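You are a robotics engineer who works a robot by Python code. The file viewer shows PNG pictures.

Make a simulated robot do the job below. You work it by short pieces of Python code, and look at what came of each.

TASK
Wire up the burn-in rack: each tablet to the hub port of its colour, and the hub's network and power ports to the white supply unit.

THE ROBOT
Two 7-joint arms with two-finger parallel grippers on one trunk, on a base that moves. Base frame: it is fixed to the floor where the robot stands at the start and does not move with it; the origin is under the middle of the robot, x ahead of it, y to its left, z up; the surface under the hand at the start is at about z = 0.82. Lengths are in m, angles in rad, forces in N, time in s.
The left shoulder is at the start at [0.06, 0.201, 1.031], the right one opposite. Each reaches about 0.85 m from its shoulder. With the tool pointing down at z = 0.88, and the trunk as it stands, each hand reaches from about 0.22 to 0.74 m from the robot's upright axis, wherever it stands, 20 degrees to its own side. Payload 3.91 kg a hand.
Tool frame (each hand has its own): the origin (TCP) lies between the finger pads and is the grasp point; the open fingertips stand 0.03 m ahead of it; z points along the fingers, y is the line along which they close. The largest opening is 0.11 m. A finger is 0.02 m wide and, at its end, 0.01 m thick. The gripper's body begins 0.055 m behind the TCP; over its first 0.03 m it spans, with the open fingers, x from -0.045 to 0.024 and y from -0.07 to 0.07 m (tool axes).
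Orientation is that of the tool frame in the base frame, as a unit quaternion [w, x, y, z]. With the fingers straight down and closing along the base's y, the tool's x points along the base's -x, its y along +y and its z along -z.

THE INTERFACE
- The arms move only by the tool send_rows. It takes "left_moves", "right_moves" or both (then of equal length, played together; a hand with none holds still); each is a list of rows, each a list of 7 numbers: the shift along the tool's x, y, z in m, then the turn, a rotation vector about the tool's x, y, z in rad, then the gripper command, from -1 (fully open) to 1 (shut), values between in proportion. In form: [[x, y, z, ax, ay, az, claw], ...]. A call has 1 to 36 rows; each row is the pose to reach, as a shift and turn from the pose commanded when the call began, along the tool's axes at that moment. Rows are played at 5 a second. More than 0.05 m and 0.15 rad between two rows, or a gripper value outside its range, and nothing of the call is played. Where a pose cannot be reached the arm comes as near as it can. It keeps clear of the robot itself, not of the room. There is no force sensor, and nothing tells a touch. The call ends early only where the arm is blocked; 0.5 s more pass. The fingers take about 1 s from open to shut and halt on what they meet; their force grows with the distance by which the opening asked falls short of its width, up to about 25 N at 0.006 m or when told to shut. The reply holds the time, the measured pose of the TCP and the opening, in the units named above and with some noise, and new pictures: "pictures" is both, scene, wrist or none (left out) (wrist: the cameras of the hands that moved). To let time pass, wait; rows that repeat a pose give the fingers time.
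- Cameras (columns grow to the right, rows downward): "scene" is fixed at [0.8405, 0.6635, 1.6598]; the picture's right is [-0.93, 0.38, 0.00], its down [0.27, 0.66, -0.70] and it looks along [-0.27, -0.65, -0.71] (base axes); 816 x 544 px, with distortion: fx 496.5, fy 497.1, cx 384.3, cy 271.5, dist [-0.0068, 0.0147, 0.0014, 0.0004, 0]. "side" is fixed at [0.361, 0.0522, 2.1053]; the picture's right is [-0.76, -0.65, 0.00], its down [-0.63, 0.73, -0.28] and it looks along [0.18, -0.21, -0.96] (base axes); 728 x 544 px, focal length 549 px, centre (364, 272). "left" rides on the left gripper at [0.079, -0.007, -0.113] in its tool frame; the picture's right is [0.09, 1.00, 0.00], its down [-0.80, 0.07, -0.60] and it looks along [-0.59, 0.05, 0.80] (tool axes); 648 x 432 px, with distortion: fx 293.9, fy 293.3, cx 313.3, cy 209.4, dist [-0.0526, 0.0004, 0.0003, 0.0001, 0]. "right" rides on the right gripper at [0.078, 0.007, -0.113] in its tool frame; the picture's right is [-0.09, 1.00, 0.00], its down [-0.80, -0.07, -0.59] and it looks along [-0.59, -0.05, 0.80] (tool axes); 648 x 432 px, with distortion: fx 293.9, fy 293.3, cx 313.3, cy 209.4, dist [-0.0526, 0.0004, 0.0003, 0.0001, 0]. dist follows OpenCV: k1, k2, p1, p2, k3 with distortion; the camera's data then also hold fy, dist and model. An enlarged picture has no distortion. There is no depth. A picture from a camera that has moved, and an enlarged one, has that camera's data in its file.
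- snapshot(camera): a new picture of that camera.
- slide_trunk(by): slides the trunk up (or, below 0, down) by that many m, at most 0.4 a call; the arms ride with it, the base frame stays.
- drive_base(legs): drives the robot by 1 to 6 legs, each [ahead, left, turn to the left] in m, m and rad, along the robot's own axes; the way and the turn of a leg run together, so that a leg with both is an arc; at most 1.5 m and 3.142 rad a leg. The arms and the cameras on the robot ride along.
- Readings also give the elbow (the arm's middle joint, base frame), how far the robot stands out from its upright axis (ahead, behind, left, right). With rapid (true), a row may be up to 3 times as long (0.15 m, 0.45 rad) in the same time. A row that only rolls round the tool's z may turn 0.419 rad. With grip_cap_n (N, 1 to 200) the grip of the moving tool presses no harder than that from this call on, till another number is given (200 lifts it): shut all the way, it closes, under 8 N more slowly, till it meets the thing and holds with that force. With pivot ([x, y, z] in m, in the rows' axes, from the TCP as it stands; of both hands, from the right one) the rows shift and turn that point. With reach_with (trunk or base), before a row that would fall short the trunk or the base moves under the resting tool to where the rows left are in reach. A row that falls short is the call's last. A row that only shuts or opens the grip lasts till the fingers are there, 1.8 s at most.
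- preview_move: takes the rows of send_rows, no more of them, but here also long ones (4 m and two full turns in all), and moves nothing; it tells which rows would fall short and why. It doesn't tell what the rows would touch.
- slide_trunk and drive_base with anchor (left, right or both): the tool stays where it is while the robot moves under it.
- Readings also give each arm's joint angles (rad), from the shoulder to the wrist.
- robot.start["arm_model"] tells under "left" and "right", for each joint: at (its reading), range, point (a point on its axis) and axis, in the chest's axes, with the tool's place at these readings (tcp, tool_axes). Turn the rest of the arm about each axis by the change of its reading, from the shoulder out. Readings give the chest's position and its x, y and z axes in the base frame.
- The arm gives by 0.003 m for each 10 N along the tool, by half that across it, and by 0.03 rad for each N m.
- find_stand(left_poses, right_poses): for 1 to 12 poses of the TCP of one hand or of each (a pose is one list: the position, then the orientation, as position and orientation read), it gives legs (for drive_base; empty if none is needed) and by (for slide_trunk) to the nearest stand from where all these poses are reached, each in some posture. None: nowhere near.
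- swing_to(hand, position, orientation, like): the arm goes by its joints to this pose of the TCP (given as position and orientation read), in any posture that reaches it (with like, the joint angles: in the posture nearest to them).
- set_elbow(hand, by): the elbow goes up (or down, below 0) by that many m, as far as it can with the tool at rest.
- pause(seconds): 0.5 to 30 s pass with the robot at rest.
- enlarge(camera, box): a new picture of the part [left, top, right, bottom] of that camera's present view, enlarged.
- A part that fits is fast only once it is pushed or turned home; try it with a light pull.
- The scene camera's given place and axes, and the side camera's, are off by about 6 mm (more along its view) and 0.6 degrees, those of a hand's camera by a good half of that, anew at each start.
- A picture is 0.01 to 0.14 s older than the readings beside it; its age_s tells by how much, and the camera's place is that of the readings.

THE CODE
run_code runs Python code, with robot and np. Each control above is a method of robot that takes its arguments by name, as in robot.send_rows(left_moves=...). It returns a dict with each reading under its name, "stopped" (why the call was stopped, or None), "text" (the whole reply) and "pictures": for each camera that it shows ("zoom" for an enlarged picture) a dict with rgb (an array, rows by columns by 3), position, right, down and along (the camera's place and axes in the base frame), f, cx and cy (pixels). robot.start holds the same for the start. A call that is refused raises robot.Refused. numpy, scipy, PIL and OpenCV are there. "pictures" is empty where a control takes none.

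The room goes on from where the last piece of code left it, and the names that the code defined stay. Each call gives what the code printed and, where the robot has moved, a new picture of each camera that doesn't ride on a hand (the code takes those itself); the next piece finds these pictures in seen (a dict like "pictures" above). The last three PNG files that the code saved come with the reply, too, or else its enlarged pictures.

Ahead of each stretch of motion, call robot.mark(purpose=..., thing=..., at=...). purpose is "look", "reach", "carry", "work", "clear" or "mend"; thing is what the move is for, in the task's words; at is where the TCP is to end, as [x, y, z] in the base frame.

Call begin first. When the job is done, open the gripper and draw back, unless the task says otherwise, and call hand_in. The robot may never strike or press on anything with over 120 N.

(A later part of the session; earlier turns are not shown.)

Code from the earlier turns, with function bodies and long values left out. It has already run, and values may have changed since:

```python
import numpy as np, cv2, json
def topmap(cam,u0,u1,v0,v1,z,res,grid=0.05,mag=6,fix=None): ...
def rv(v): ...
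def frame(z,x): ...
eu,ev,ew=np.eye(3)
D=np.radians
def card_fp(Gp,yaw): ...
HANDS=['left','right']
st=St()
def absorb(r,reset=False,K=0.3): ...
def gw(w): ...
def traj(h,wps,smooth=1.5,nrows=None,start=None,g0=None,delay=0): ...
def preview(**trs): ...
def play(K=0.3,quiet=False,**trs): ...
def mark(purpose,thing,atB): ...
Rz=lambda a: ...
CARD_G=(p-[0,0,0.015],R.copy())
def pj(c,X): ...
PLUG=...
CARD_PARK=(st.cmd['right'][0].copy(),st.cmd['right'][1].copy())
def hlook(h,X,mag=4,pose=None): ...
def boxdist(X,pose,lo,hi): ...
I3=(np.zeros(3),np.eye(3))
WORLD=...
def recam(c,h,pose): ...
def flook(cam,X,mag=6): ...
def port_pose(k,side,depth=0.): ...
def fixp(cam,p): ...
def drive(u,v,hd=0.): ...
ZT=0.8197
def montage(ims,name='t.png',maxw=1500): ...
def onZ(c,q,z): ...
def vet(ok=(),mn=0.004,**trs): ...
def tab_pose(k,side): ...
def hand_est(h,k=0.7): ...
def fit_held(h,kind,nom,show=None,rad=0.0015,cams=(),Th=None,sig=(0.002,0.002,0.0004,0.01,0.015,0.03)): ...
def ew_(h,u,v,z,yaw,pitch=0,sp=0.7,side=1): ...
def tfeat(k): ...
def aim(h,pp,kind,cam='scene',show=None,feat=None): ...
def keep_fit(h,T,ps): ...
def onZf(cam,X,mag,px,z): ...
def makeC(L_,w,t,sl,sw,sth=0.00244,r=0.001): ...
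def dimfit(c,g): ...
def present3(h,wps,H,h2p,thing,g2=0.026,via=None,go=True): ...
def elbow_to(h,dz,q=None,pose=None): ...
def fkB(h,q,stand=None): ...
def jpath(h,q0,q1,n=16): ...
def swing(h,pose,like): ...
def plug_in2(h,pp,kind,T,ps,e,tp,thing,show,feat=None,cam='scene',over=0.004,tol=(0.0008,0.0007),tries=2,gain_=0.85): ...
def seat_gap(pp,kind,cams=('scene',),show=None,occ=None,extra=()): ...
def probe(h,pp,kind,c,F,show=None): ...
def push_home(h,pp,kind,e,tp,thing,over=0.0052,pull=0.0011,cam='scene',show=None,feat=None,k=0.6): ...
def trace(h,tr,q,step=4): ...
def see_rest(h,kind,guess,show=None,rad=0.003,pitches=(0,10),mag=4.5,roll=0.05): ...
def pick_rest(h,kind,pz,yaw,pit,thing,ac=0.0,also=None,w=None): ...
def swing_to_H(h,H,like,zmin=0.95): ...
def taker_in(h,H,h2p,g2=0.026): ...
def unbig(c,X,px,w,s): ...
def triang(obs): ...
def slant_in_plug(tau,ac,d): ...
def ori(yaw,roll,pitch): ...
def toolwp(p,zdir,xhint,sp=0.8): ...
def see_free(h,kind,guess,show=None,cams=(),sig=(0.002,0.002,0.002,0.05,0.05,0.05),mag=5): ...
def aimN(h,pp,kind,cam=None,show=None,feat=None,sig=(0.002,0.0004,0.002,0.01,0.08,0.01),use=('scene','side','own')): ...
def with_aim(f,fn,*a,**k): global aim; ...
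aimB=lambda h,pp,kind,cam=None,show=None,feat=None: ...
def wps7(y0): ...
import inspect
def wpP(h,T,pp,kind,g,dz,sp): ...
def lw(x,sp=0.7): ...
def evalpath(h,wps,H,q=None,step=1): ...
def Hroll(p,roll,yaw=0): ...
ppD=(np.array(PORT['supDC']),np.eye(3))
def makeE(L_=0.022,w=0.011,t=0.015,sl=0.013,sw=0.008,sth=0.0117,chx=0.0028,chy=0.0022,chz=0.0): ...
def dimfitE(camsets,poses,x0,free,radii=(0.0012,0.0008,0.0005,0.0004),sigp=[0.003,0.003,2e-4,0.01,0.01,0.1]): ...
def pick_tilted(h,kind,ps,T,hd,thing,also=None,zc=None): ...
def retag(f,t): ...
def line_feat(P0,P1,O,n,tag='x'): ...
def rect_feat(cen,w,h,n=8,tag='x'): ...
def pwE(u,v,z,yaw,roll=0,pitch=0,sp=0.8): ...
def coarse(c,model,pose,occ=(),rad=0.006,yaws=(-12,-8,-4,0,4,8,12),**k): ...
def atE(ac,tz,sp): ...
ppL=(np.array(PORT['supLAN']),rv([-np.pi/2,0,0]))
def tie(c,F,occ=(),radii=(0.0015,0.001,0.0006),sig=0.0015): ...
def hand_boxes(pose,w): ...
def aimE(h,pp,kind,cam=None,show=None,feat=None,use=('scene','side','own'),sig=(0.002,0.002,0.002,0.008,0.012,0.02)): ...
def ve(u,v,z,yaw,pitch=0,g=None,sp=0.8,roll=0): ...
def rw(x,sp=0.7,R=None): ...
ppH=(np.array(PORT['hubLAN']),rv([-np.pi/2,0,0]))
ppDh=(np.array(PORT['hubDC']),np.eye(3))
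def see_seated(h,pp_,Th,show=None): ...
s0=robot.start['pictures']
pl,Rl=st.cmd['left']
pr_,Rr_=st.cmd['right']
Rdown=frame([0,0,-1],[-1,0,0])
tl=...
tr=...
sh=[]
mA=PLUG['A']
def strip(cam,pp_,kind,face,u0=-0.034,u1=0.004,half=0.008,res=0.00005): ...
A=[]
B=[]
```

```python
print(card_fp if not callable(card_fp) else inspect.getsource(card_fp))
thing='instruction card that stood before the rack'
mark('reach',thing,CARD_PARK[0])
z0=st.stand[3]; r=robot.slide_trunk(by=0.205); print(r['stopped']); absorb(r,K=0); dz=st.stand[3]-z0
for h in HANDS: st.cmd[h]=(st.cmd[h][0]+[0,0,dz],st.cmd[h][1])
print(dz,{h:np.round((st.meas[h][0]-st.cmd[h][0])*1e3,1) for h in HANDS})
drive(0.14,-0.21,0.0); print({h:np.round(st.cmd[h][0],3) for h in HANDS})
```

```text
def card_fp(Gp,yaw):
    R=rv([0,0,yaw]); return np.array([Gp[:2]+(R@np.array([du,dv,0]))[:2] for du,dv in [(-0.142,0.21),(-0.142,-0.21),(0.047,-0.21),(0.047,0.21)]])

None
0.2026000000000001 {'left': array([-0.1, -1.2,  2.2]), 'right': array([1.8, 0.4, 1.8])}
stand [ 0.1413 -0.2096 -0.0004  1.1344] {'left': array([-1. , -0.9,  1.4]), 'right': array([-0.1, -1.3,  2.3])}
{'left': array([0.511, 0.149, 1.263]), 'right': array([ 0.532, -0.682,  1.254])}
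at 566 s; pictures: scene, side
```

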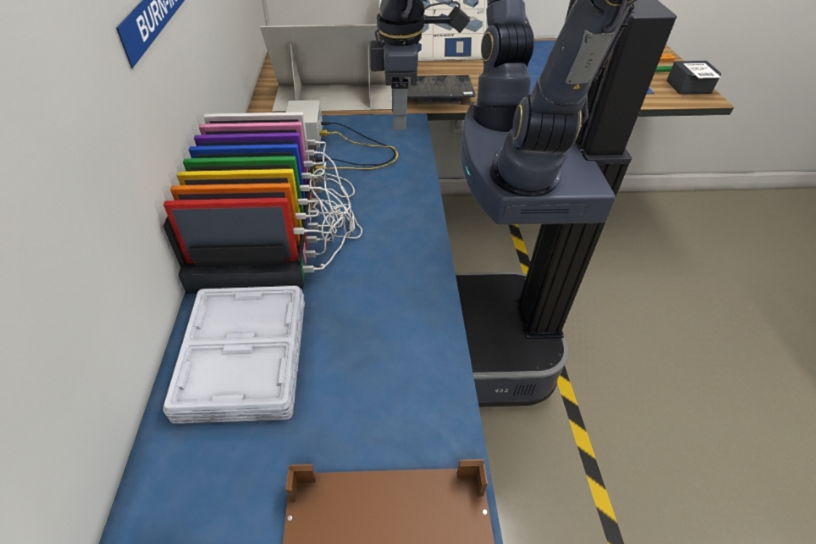

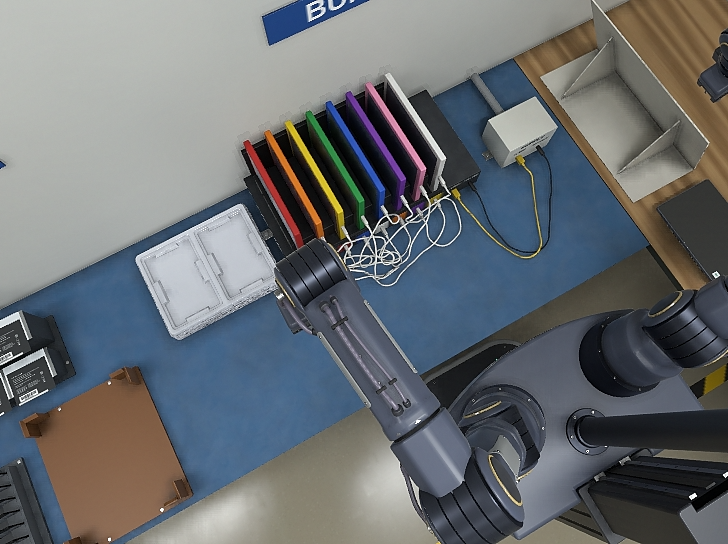

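```python
fp=card_fp(CARD_PARK[0],np.pi/2); print(fp)
im=topmap('side',0.42,0.96,-0.95,-0.6,ZT,0.0007,fix=fixp)
for u_,v_ in fp: cv2.circle(im,(int((-0.6-v_)/0.0007),int((0.96-u_)/0.0007)),4,(0,255,0),1)
c=flook('scene',[0.69,-0.75,0.95],3) if False else None
montage([im,hlook('right',CARD_PARK[0],1.01)['rgb']])
PG=(CARD_PARK[0]-CARD_PARK[1][:,2]*0.06,CARD_PARK[1])
tr=traj('right',[(PG[0]+[-0.03,0.01,0.04],PG[1],None,0.8),(PG[0],PG[1],gw(0.04),0.6)]); q_=trace('right',tr,st.q['right'],3)
Rc=CARD_G[1]; z0=CARD_G[0][2]
def cw(u,v,dz,yaw,sp=0.6): return (np.array([u,v,z0+dz]),Rz(yaw)@Rc,None,sp)
wpsC=[cw(0.69,-0.735,0.04,90,0.35),cw(0.67,-0.725,0.11,80),cw(0.60,-0.56,0.13,35),cw(0.545,-0.36,0.11,5),cw(0.53,-0.12,0.09,0),cw(0.533,-0.094,0.03,0,0.45)]
t2=traj('right',[(CARD_PARK[0],CARD_PARK[1],None,0.4)]+wpsC+[cw(0.534,-0.094,0.002,0,0.2),cw(0.552,-0.136,0.002,0,0.2)],start=PG); q2=trace('right',t2,q_,4)
```

```text
[[ 0.4803 -0.877 ]
 [ 0.9003 -0.877 ]
 [ 0.9003 -0.688 ]
 [ 0.4803 -0.688 ]]
   0 [ 1.26  0.3   1.38  1.48 -1.15  1.67  0.05] [ 0.23 -0.61  1.41] 0.0
   3 [ 0.9   0.52  1.09  1.35 -1.31  1.67  0.11] [ 0.3  -0.63  1.37] 0.0
   6 [ 0.74  0.73  0.98  1.17 -1.44  1.64  0.12] [ 0.36 -0.64  1.32] 0.0
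   8 [ 0.72  0.79  0.95  1.11 -1.48  1.61  0.11] [ 0.38 -0.64  1.3 ] 0.0
   0 [ 0.73  0.8   0.95  1.11 -1.48  1.6   0.11] [ 0.38 -0.64  1.3 ] 0.0
   4 [ 0.78  0.85  0.93  1.11 -1.51  1.52  0.1 ] [ 0.38 -0.65  1.28] 0.0
   8 [ 0.7   0.75  0.91  1.01 -1.43  1.68  0.09] [ 0.38 -0.63  1.32] 0.0
   12 [ 0.4   0.61  0.44  1.03 -1.08  1.74  0.36] [ 0.38 -0.58  1.37] 0.0
   16 [ 0.02  0.56 -0.09  1.09 -0.71  1.78  0.64] [ 0.38 -0.51  1.4 ] 0.0
   20 [-0.36  0.58 -0.56  1.18 -0.36  1.82  0.9 ] [ 0.37 -0.45  1.42] 0.0
   24 [-0.65  0.63 -0.8   1.31 -0.08  1.84  1.22] [ 0.36 -0.39  1.43] 0.0
   28 [-0.78  0.65 -0.75  1.38  0.1   1.82  1.61] [ 0.35 -0.37  1.44] 0.0
   32 [-0.8   0.73 -0.52  1.3   0.17  1.8   1.89] [ 0.36 -0.35  1.43] 0.0
   36 [-0.78  0.86 -0.27  1.13  0.2   1.79  2.17] [ 0.38 -0.32  1.4 ] 0.0
   40 [-0.75  1.   -0.16  1.09  0.18  1.68  2.25] [ 0.41 -0.29  1.37] 0.0
   44 [-0.73  1.04 -0.16  1.13  0.17  1.6   2.23] [ 0.42 -0.29  1.36] 0.0
   48 [-0.69  1.01 -0.17  1.16  0.15  1.6   2.17] [ 0.42 -0.3   1.37] 0.0
   50 [-0.67  1.   -0.18  1.17  0.14  1.6   2.15] [ 0.42 -0.31  1.37] 0.0
at 566 s; pictures: t.png
```

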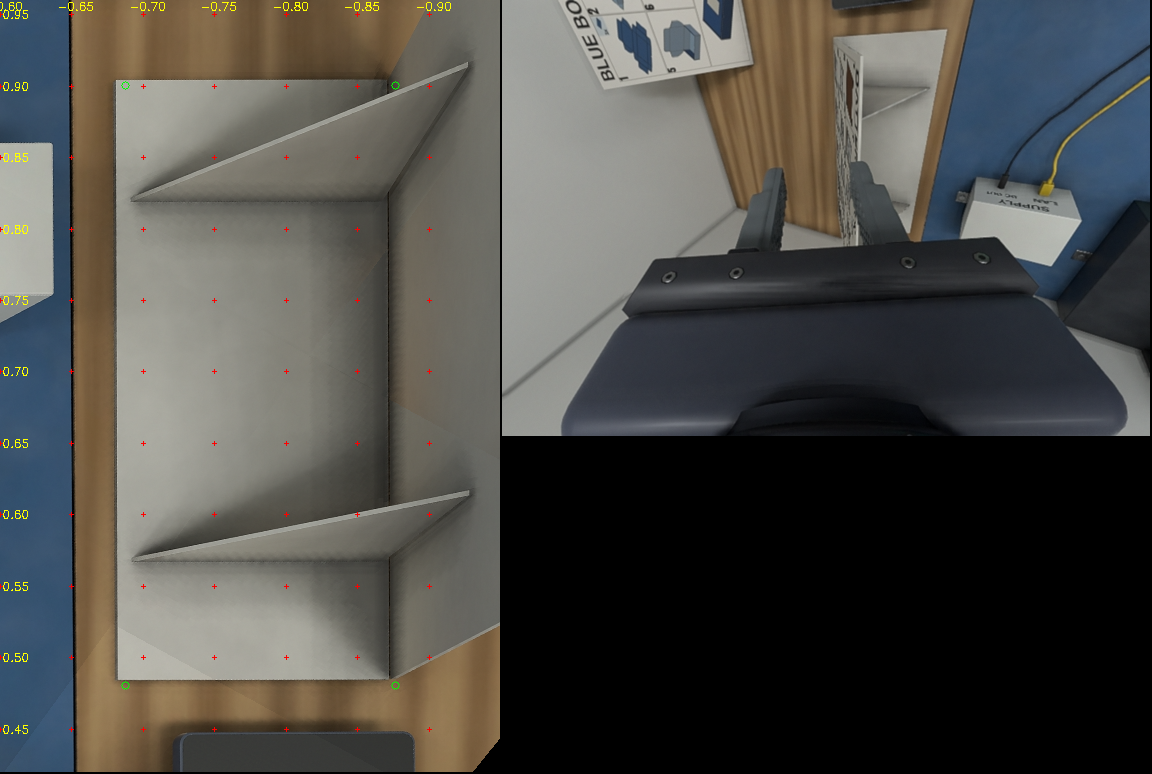

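```python
PK=(CARD_PARK[0]+[0.003,0.005,0],CARD_PARK[1]); PG=(PK[0]-PK[1][:,2]*0.06,PK[1])
tr=traj('right',[(PG[0]+[-0.03,0.01,0.04],PG[1],None,0.8),(PG[0],PG[1],gw(0.04),0.6)]); pv=preview(right=tr); print(pv); assert 'every row' in pv
play(K=0.15,right=tr)
Th=hand_est('right'); c=recam(hlook('right',PK[0]+PK[1][:,2]*0.0+[-0.03,0,0],1.8),'right',Th); im=c['rgb'].copy()
for zz,col in ((-0.005,(255,0,0)),(0.01,(0,255,0))):
    for q in pj(c,np.array([PK[0]+PK[1][:,2]*zz+[du,0,0] for du in np.arange(-0.21,0.1,0.005)])): cv2.circle(im,(int(q[0]),int(q[1])),1,col,-1)
montage([cv2.resize(im,None,fx=1.6,fy=1.6)])
```

```text
every row is in reach
t=568.6 right at [ 0.695  -0.7011  1.1203] err mm [ 1.6 -0.6  0.1] mrad [-2.   0.6 -2.1] w 0.0399 q [ 0.74  0.84  1.06  1.1  -1.56  1.68  0.12]
at 569 s; pictures: scene, side, t.png
```

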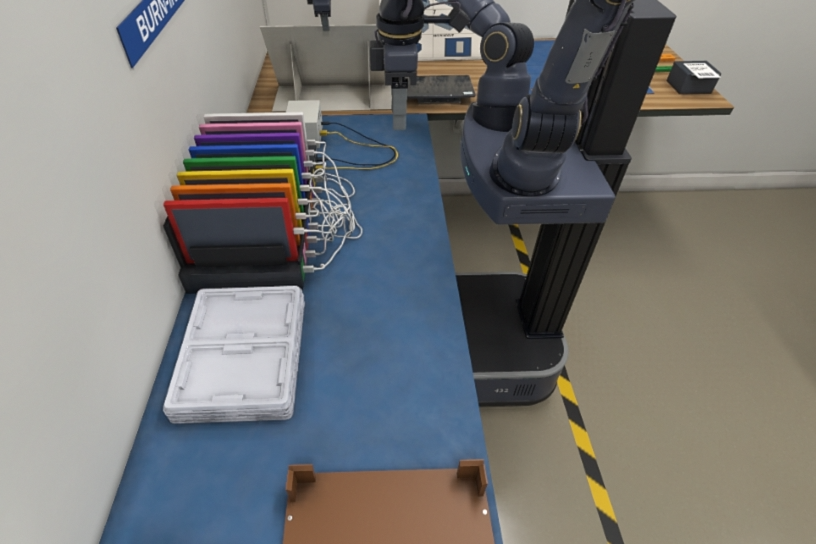

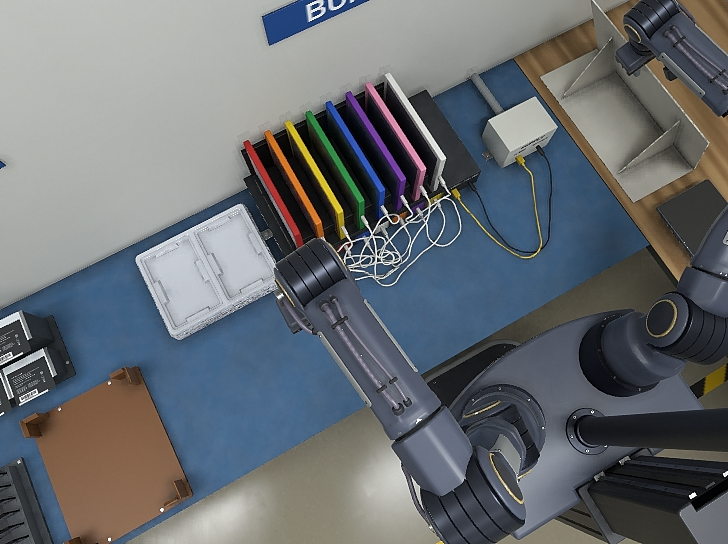

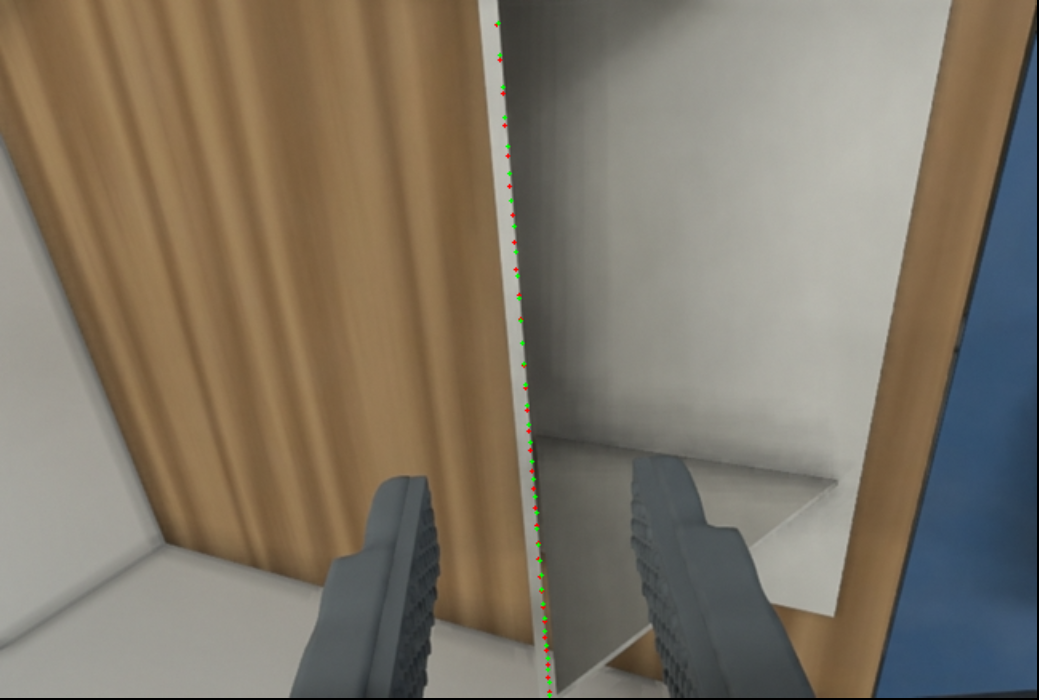

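```python
PK=(PK[0]-PK[1][:,1]*0.0016,PK[1])
play(K=0,quiet=True,right=traj('right',[(PK[0]-PK[1][:,2]*0.025,PK[1],gw(0.028),0.6),(PK[0],PK[1],None,0.35)],smooth=1))
play(K=0,right=[(PK[0],PK[1],1.0)]); assert 0.002<st.w['right']<0.0045
mark('carry',thing,np.array([0.552,-0.136,z0]))
play(K=0,right=traj('right',[(PK[0]+[0,0,0.03],PK[1],None,0.25)],smooth=1))
im=topmap('side',0.42,0.96,-0.95,-0.6,ZT+0.03,0.0007,fix=fixp)
for u_,v_ in card_fp(PK[0],np.pi/2): cv2.circle(im,(int((-0.6-v_)/0.0007),int((0.96-u_)/0.0007)),4,(0,255,0),1)
montage([im,robot.enlarge(camera='scene',box=[230,0,430,133])['pictures']['zoom']['rgb']])
```

```text
t=571.7 right at [ 0.6943 -0.7341  1.0693] err mm [ 0.9 -2.7  0.5] mrad [-0.5  2.9 -2.7] w 0.0029 q [ 0.81  0.9   1.04  1.11 -1.61  1.58  0.12]
t=572.9 right at [ 0.6921 -0.7328  1.0999] err mm [-1.2 -1.4  1.1] mrad [ 4.8 -1.5  0.9] w 0.0029 q [ 0.79  0.87  1.06  1.08 -1.59  1.62  0.07]
at 573 s; pictures: scene, side, t.png
```

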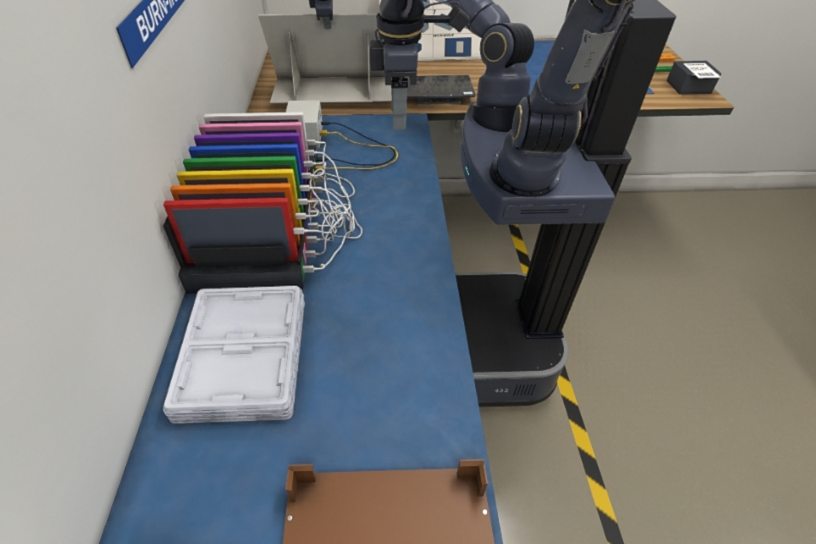

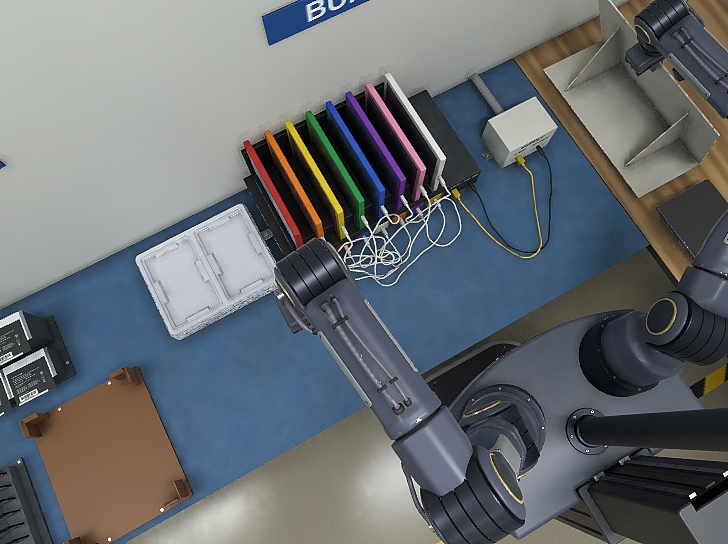

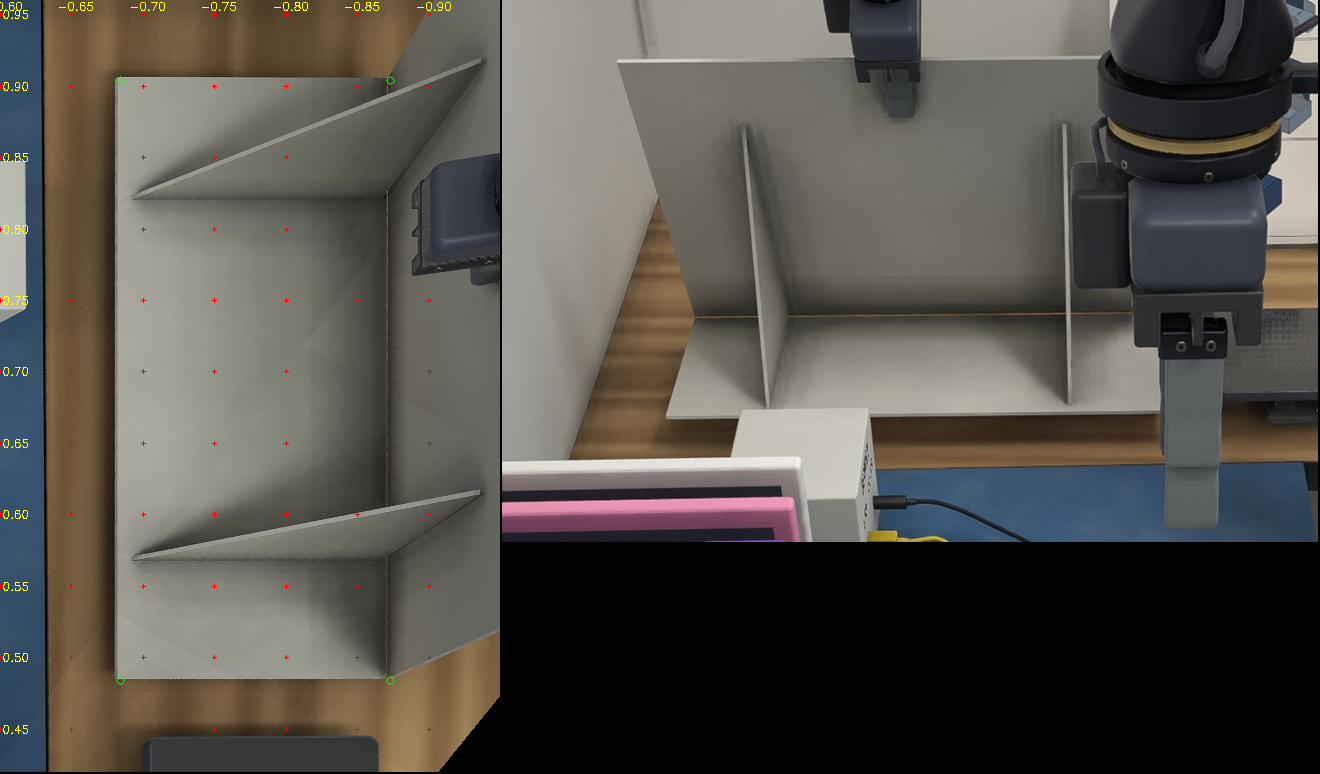

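```python
z0=PK[0][2]
wpsC=[cw(0.69,-0.735,0.06,90,0.45),cw(0.67,-0.725,0.115,80),cw(0.605,-0.56,0.13,35),cw(0.55,-0.36,0.11,5),cw(0.533,-0.13,0.085,0),cw(0.533,-0.094,0.02,0,0.45)]
tr=traj('right',wpsC); W=WORLD.copy(); W.pop('card'); W['cords']=([0.635,-0.29,0.86],[0.73,0.13,0.98]); mn={}
for i,(p,R,g) in enumerate(tr):
    yaw=np.arctan2(-R[0,0],R[1,0]); fp=card_fp(p,yaw); zb=ZT+p[2]-z0
    X=np.array([np.r_[a+(b-a)*s,zb] for a,b in zip(fp,np.roll(fp,-1,0)) for s in np.linspace(0,1,15)])
    top=np.array([p+R[:,0]*s-R[:,2]*0.03 for s in np.linspace(-0.21,0.21,15)]); X=np.vstack([X,top])
    for k,(lo,hi) in W.items(): mn[k]=min(mn.get(k,(9,0)),(round(float(boxdist(X,I3,lo,hi)),3),i))
    mn['umin']=min(mn.get('umin',(9,0)),(round(X[:,0].min(),3),i))
print(mn); WORLD.pop('card'); okv=vet(right=tr); assert okv and all(v[0]>0.015 for v in mn.values())
play(K=0.15,right=tr)
```

```text
{'hub': (0.12, 20), 'tablets': (0.131, 24), 'supply': (0.044, 16), 'trays': (0.142, 36), 'fixture': (0.449, 36), 'batteries': (0.596, 36), 'cords': (0.043, 22), 'umin': (np.float64(0.368), 13)}
  {'right': (37, 0.0, 0.16, 0.14, array([-0.76,  1.03, -0.18,  1.1 ,  0.19,  1.64,  2.24]))} {} {'right': {}} every row is in reach
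t=581.8 right at [ 0.5315 -0.0965  1.091 ] err mm [-1.5 -2.5  2.2] mrad [-6.6  4.5  4. ] w 0.0029 q [-0.5   1.04  0.34  1.11 -0.17  1.65  2.48]
at 582 s; pictures: scene, side
```

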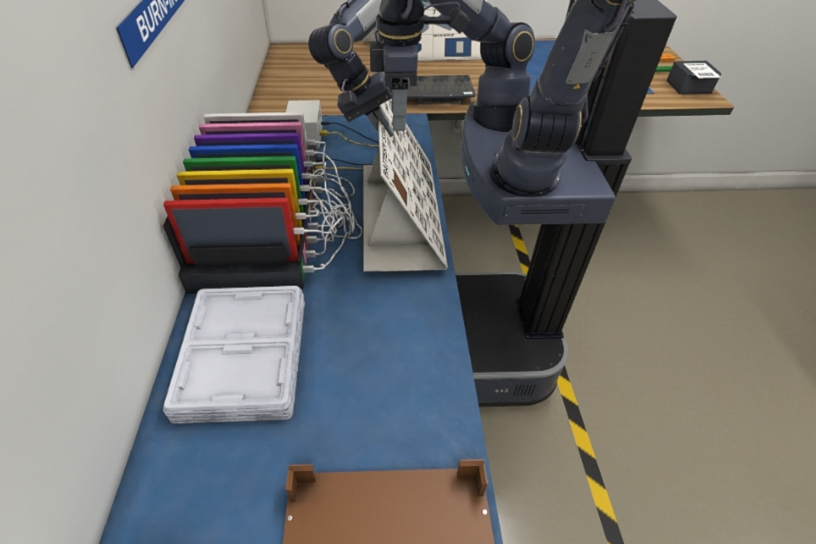

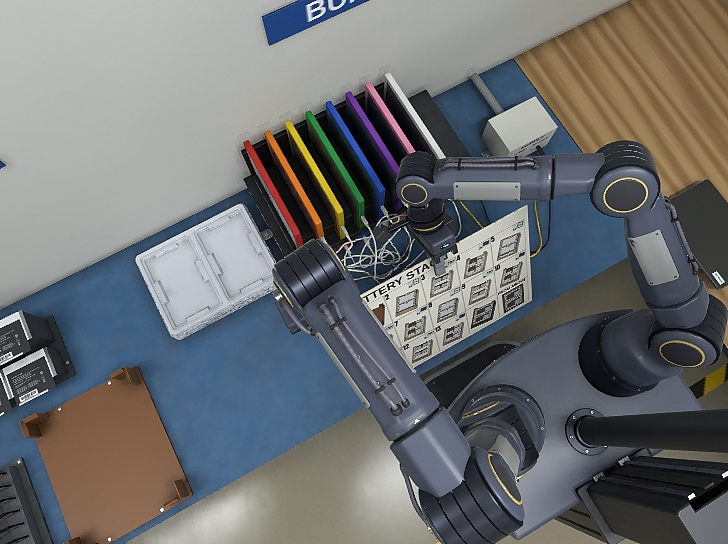

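```python
def zoomS(box): return robot.enlarge(camera='scene',box=box)['pictures']['zoom']['rgb']
a=zoomS([320,140,440,220]); b=zoomS([335,205,455,285])
im=topmap('scene',0.37,0.70,-0.45,0.16,ZT+0.022,0.0006,fix=fixp)
for u_,v_ in card_fp(st.meas['right'][0],0): cv2.circle(im,(int((0.16-v_)/0.0006),int((0.70-u_)/0.0006)),4,(0,255,0),1)
montage([a,b,im],maxw=1700)
```

```text
at 582 s; pictures: t.png
```

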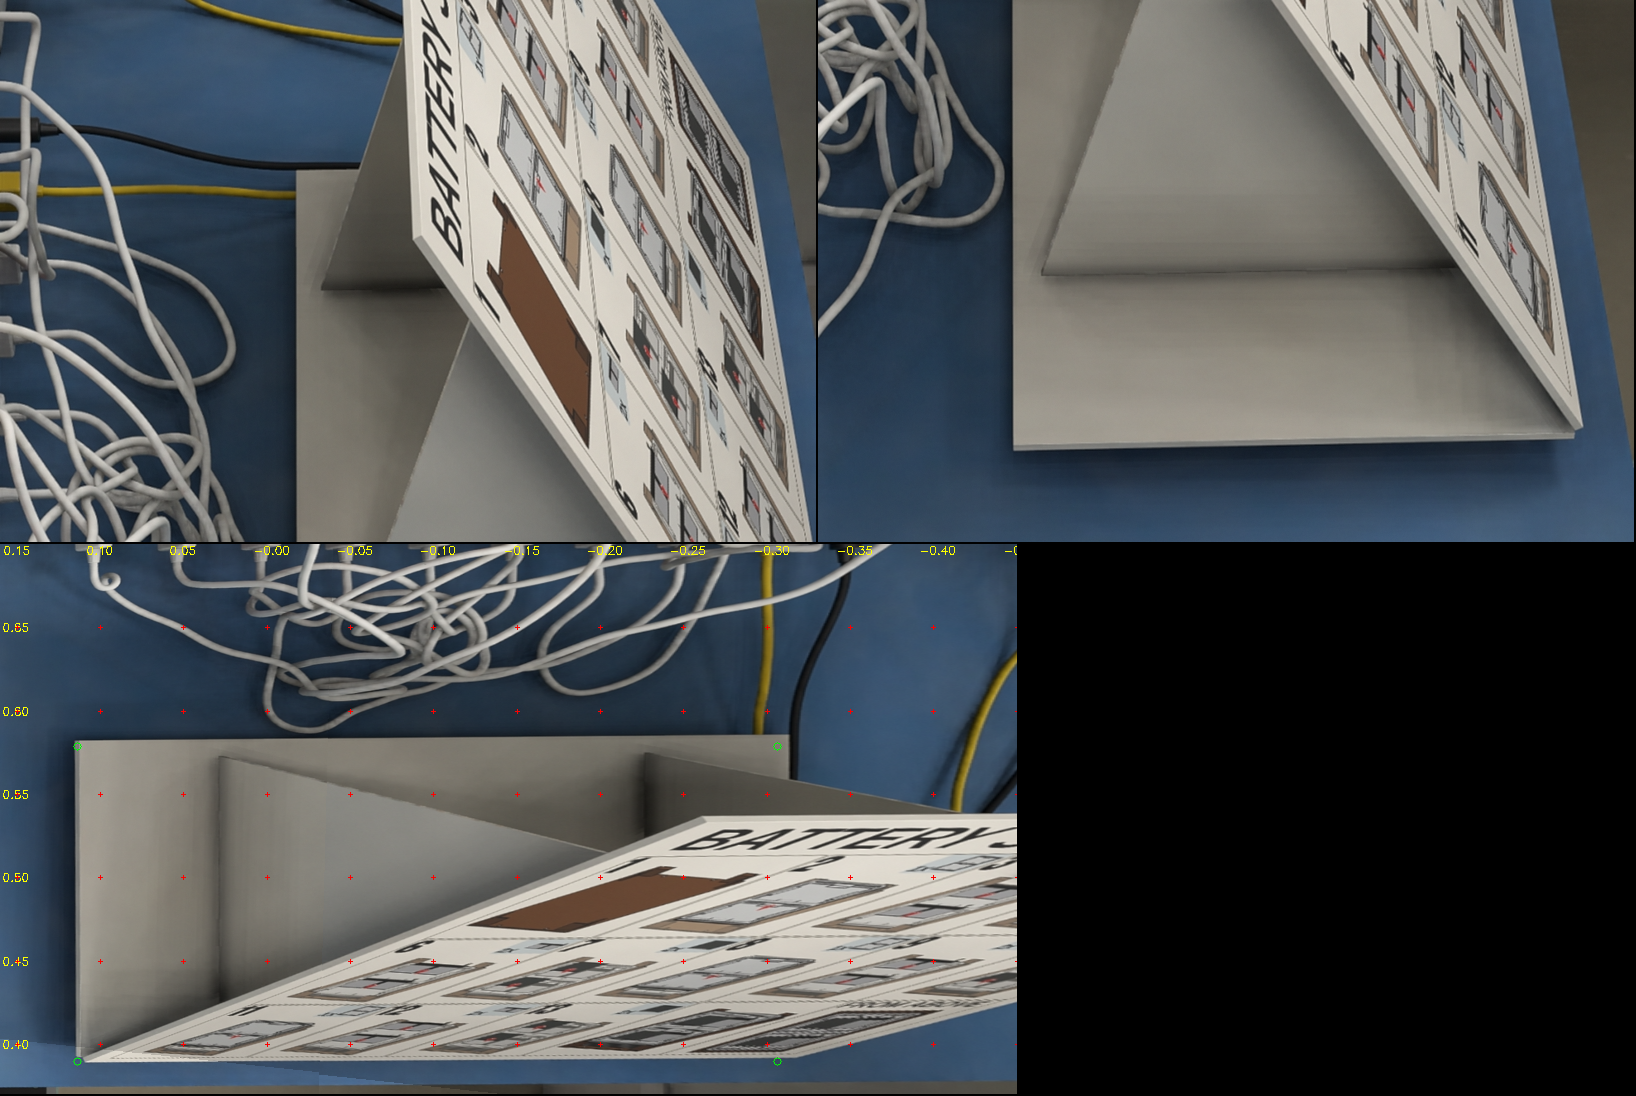

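```python
p,R=st.cmd['right']; zc=1.0693+0.001-0.001
Rl_=CARD_G[1]
tr=traj('right',[(np.array([0.531,-0.093,zc+0.006]),Rl_,None,0.25),(np.array([0.531,-0.093,zc]),Rl_,None,0.1)],smooth=0.8)
play(K=0,right=tr)
montage([zoomS([320,140,440,220]),zoomS([335,215,455,295])],maxw=1700)
```

```text
t=583.0 right at [ 0.5288 -0.0951  1.07  ] err mm [-2.2 -2.1  0.7] mrad [3.5 0.4 5.9] w 0.0029 q [-0.49  1.05  0.34  1.15 -0.17  1.58  2.46]
at 583 s; pictures: scene, side, t.png
```

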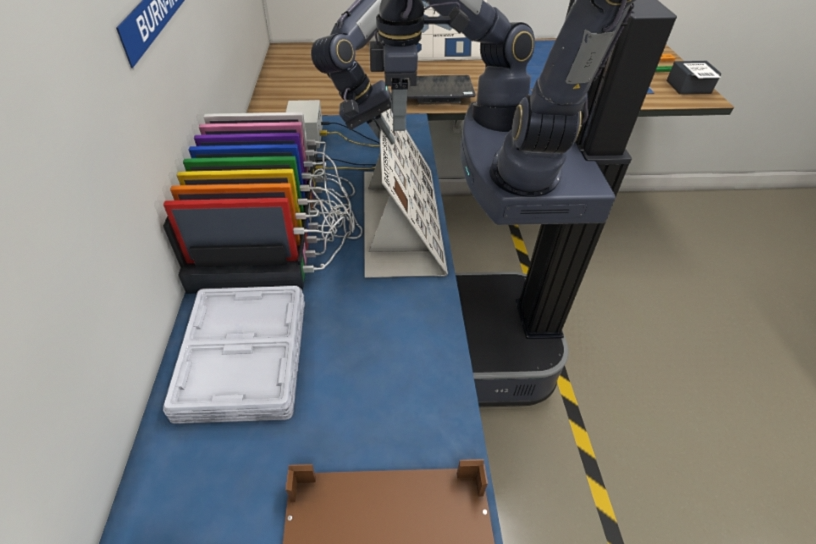

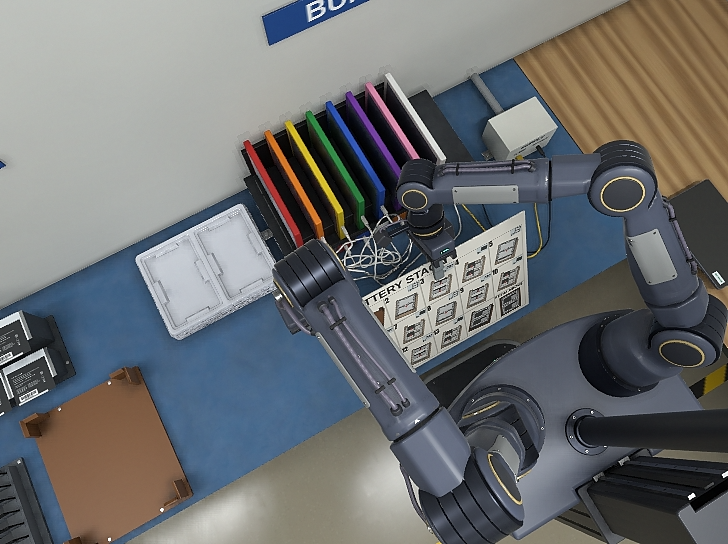

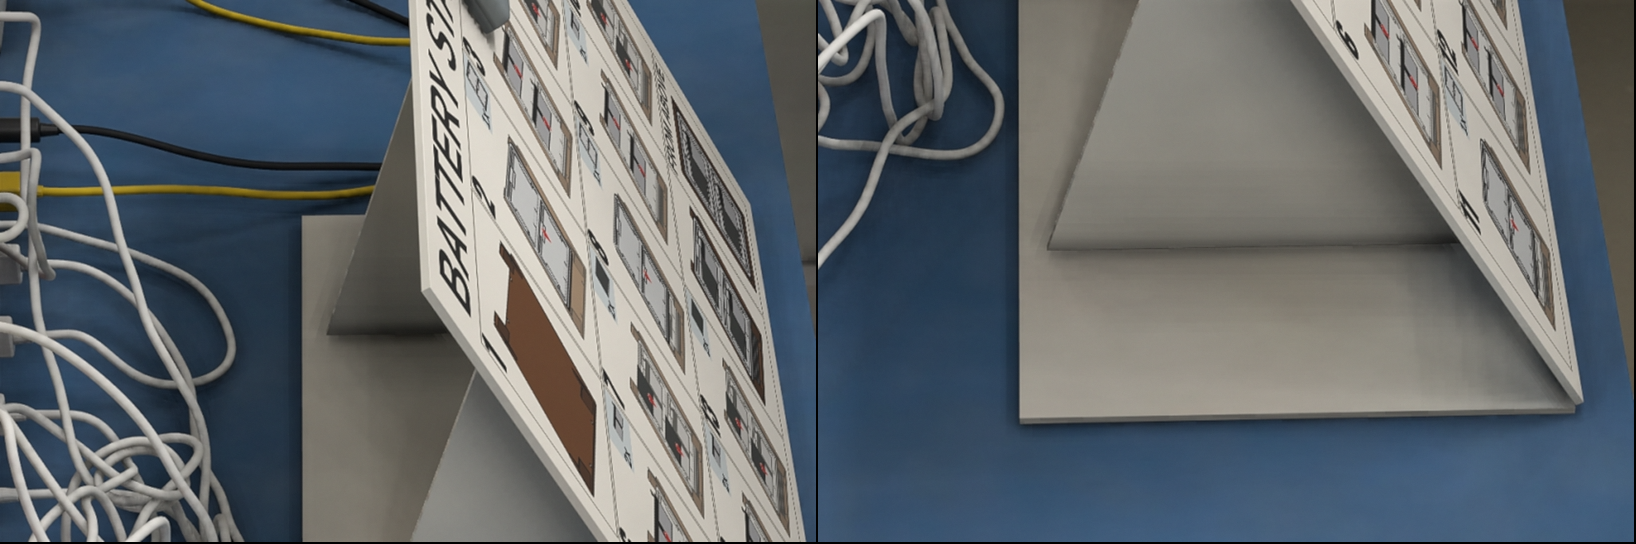

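```python
tr=traj('right',[(np.array([0.555,-0.135,zc+0.0003]),Rl_,None,0.14),(np.array([0.555,-0.135,zc-0.0018]),Rl_,None,0.05)],smooth=0.8)
play(K=0,right=tr)
im=topmap('scene',0.37,0.74,-0.50,0.12,ZT+0.004,0.0006,fix=fixp)
for u_,v_ in card_fp(CARD_G[0],0): cv2.circle(im,(int((0.12-v_)/0.0006),int((0.74-u_)/0.0006)),4,(0,255,0),1)
montage([zoomS([310,130,430,210]),zoomS([335,205,455,285]),im],maxw=1700)
```

```text
t=585.2 right at [ 0.554  -0.1354  1.0683] err mm [-1.  -0.4  0.8] mrad [4.6 2.  5.7] w 0.0029 q [-0.42  1.01  0.31  1.16 -0.19  1.61  2.38]
at 585 s; pictures: scene, side, t.png
```

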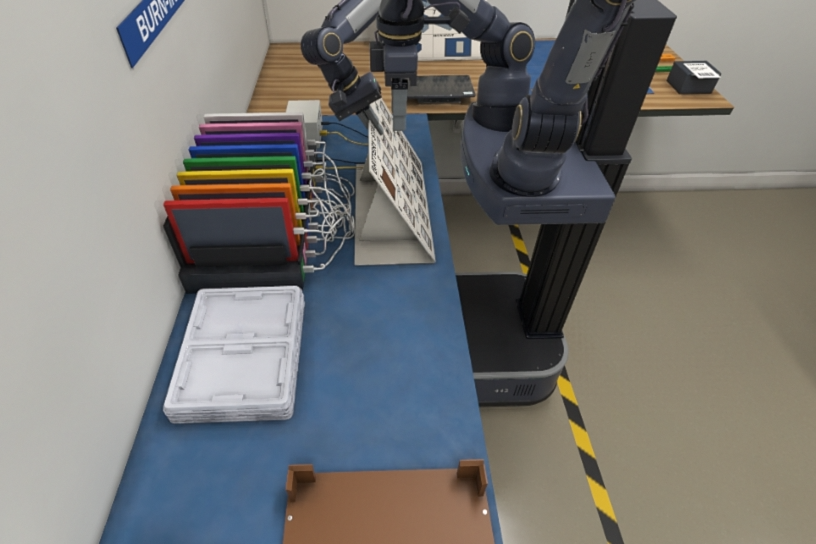

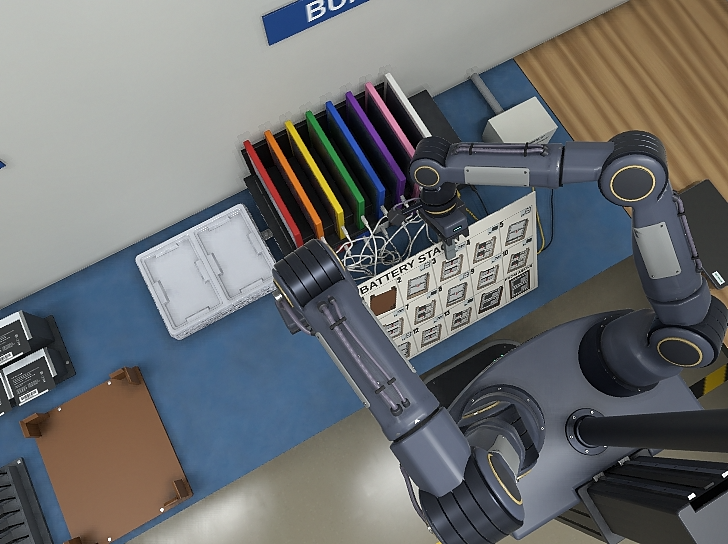

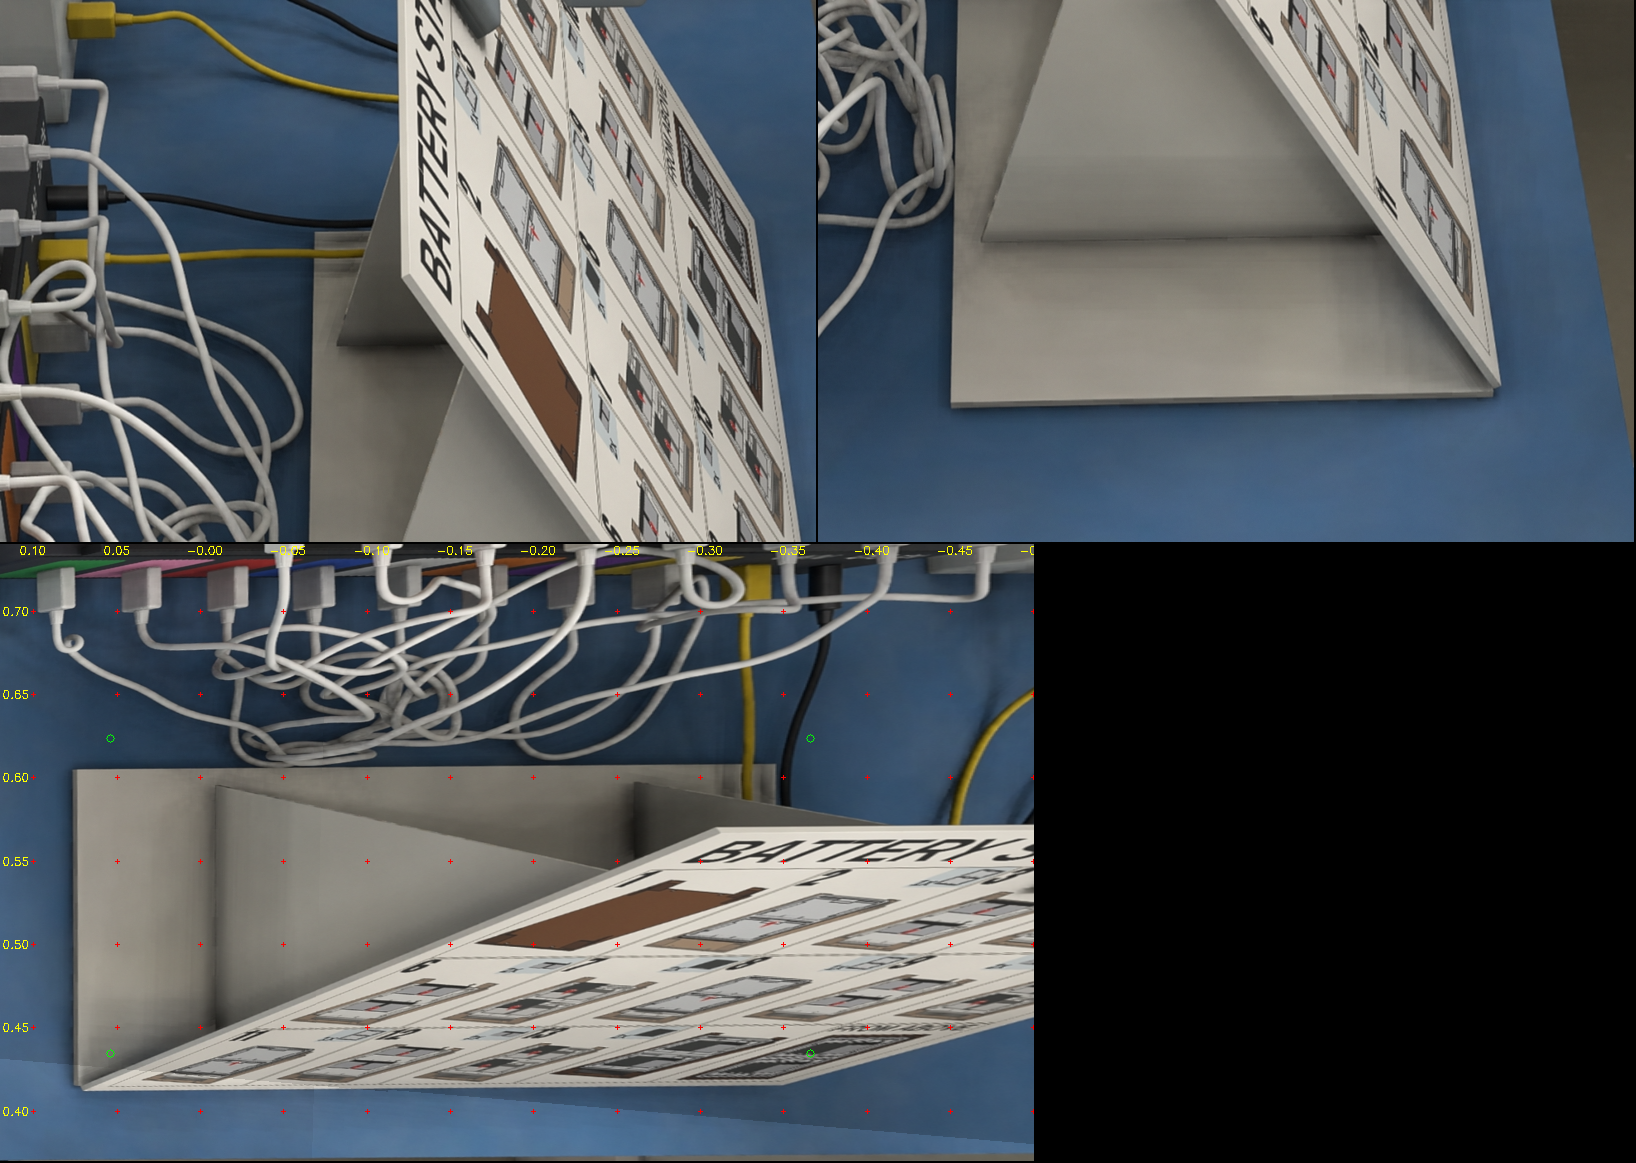

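```python
p,R=st.cmd['right']; end=np.array([0.50,-0.50,1.26]); mark('clear',thing,end)
play(K=0,quiet=True,right=[(p,R,gw(0.035))]); print(st.w['right'])
tr=traj('right',[(p-R[:,2]*0.075,R,None,0.6),(np.array([0.58,-0.24,1.20]),Rz(20)@rv([0,D(-12),0])@R,gw(0.06),0.8),(end,Rz(-35)@Rdown,None,0.85)]); assert vet(right=tr)
print(min(pp_[2]+0.03*RR_[2,2] for pp_,RR_,_ in tr[5:]))
play(K=0.15,right=tr)
sh=[]
for k in range(8): print('tablet',k,seat_gap(tab_pose(k,1),'C',show=sh)[0])
for nm,pp_,kd in (('hubLAN',ppH,'E'),('hubDC',ppDh,'D'),('supLAN',ppL,'E'),('supDC',ppD,'D')): print(nm,seat_gap(pp_,kd,cams=('side',),show=sh)[0])
montage(sh,'a.png',maxw=1800)
B=[]
for k in range(8):
    im,us=strip('scene',port_pose(k,1),'A','side',half=0.003); im=im.copy()
    for u_ in (0,-mA['L']): x=int(round((u_-us[0])/0.00005)); im[:20,x]=(255,0,0); im[-20:,x]=(255,0,0)
    B.append(im)
montage([np.vstack(B)],'b.png')
now={k:robot.snapshot(camera=k)['pictures'][k]['rgb'] for k in ('scene','side')}
montage([cv2.addWeighted(s0[k]['rgb'],0.5,now[k],0.5,0) for k in ('scene','side')],'c.png',maxw=1600)
```

```text
0.0349
  {'right': (17, 0.0, 0.16, 0.16, array([-0.22, -0.03, -0.12,  1.59, -0.35,  1.61,  0.71]))} {} {'right': {}} every row is in reach
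1.1399107871265928
t=590.6 right at [ 0.4994 -0.5027  1.2604] err mm [-0.6 -2.7  0.4] mrad [ 1.7 -2.2 -3.8] w 0.0598 q [ 0.18 -0.03  0.26  1.59 -0.34  1.61  0.69]
tablet 0 [-0.48 -0.08 -0.04]
tablet 1 [-0.34  0.29  0.26]
tablet 2 [-0.48 -0.09 -0.1 ]
tablet 3 [-0.48 -0.22 -0.19]
tablet 4 [-0.38 -0.11 -0.1 ]
tablet 5 [-0.5  -0.26 -0.22]
tablet 6 [-0.53 -0.16 -0.13]
tablet 7 [-0.52  0.03  0.03]
hubLAN [-0.42 -0.02 -0.07]
hubDC [-0.32 -0.12  0.06]
supLAN [-0.39  0.08  0.13]
supDC [-0.46  0.11 -0.08]
at 591 s; pictures: scene, side, a.png, b.png, c.png
```

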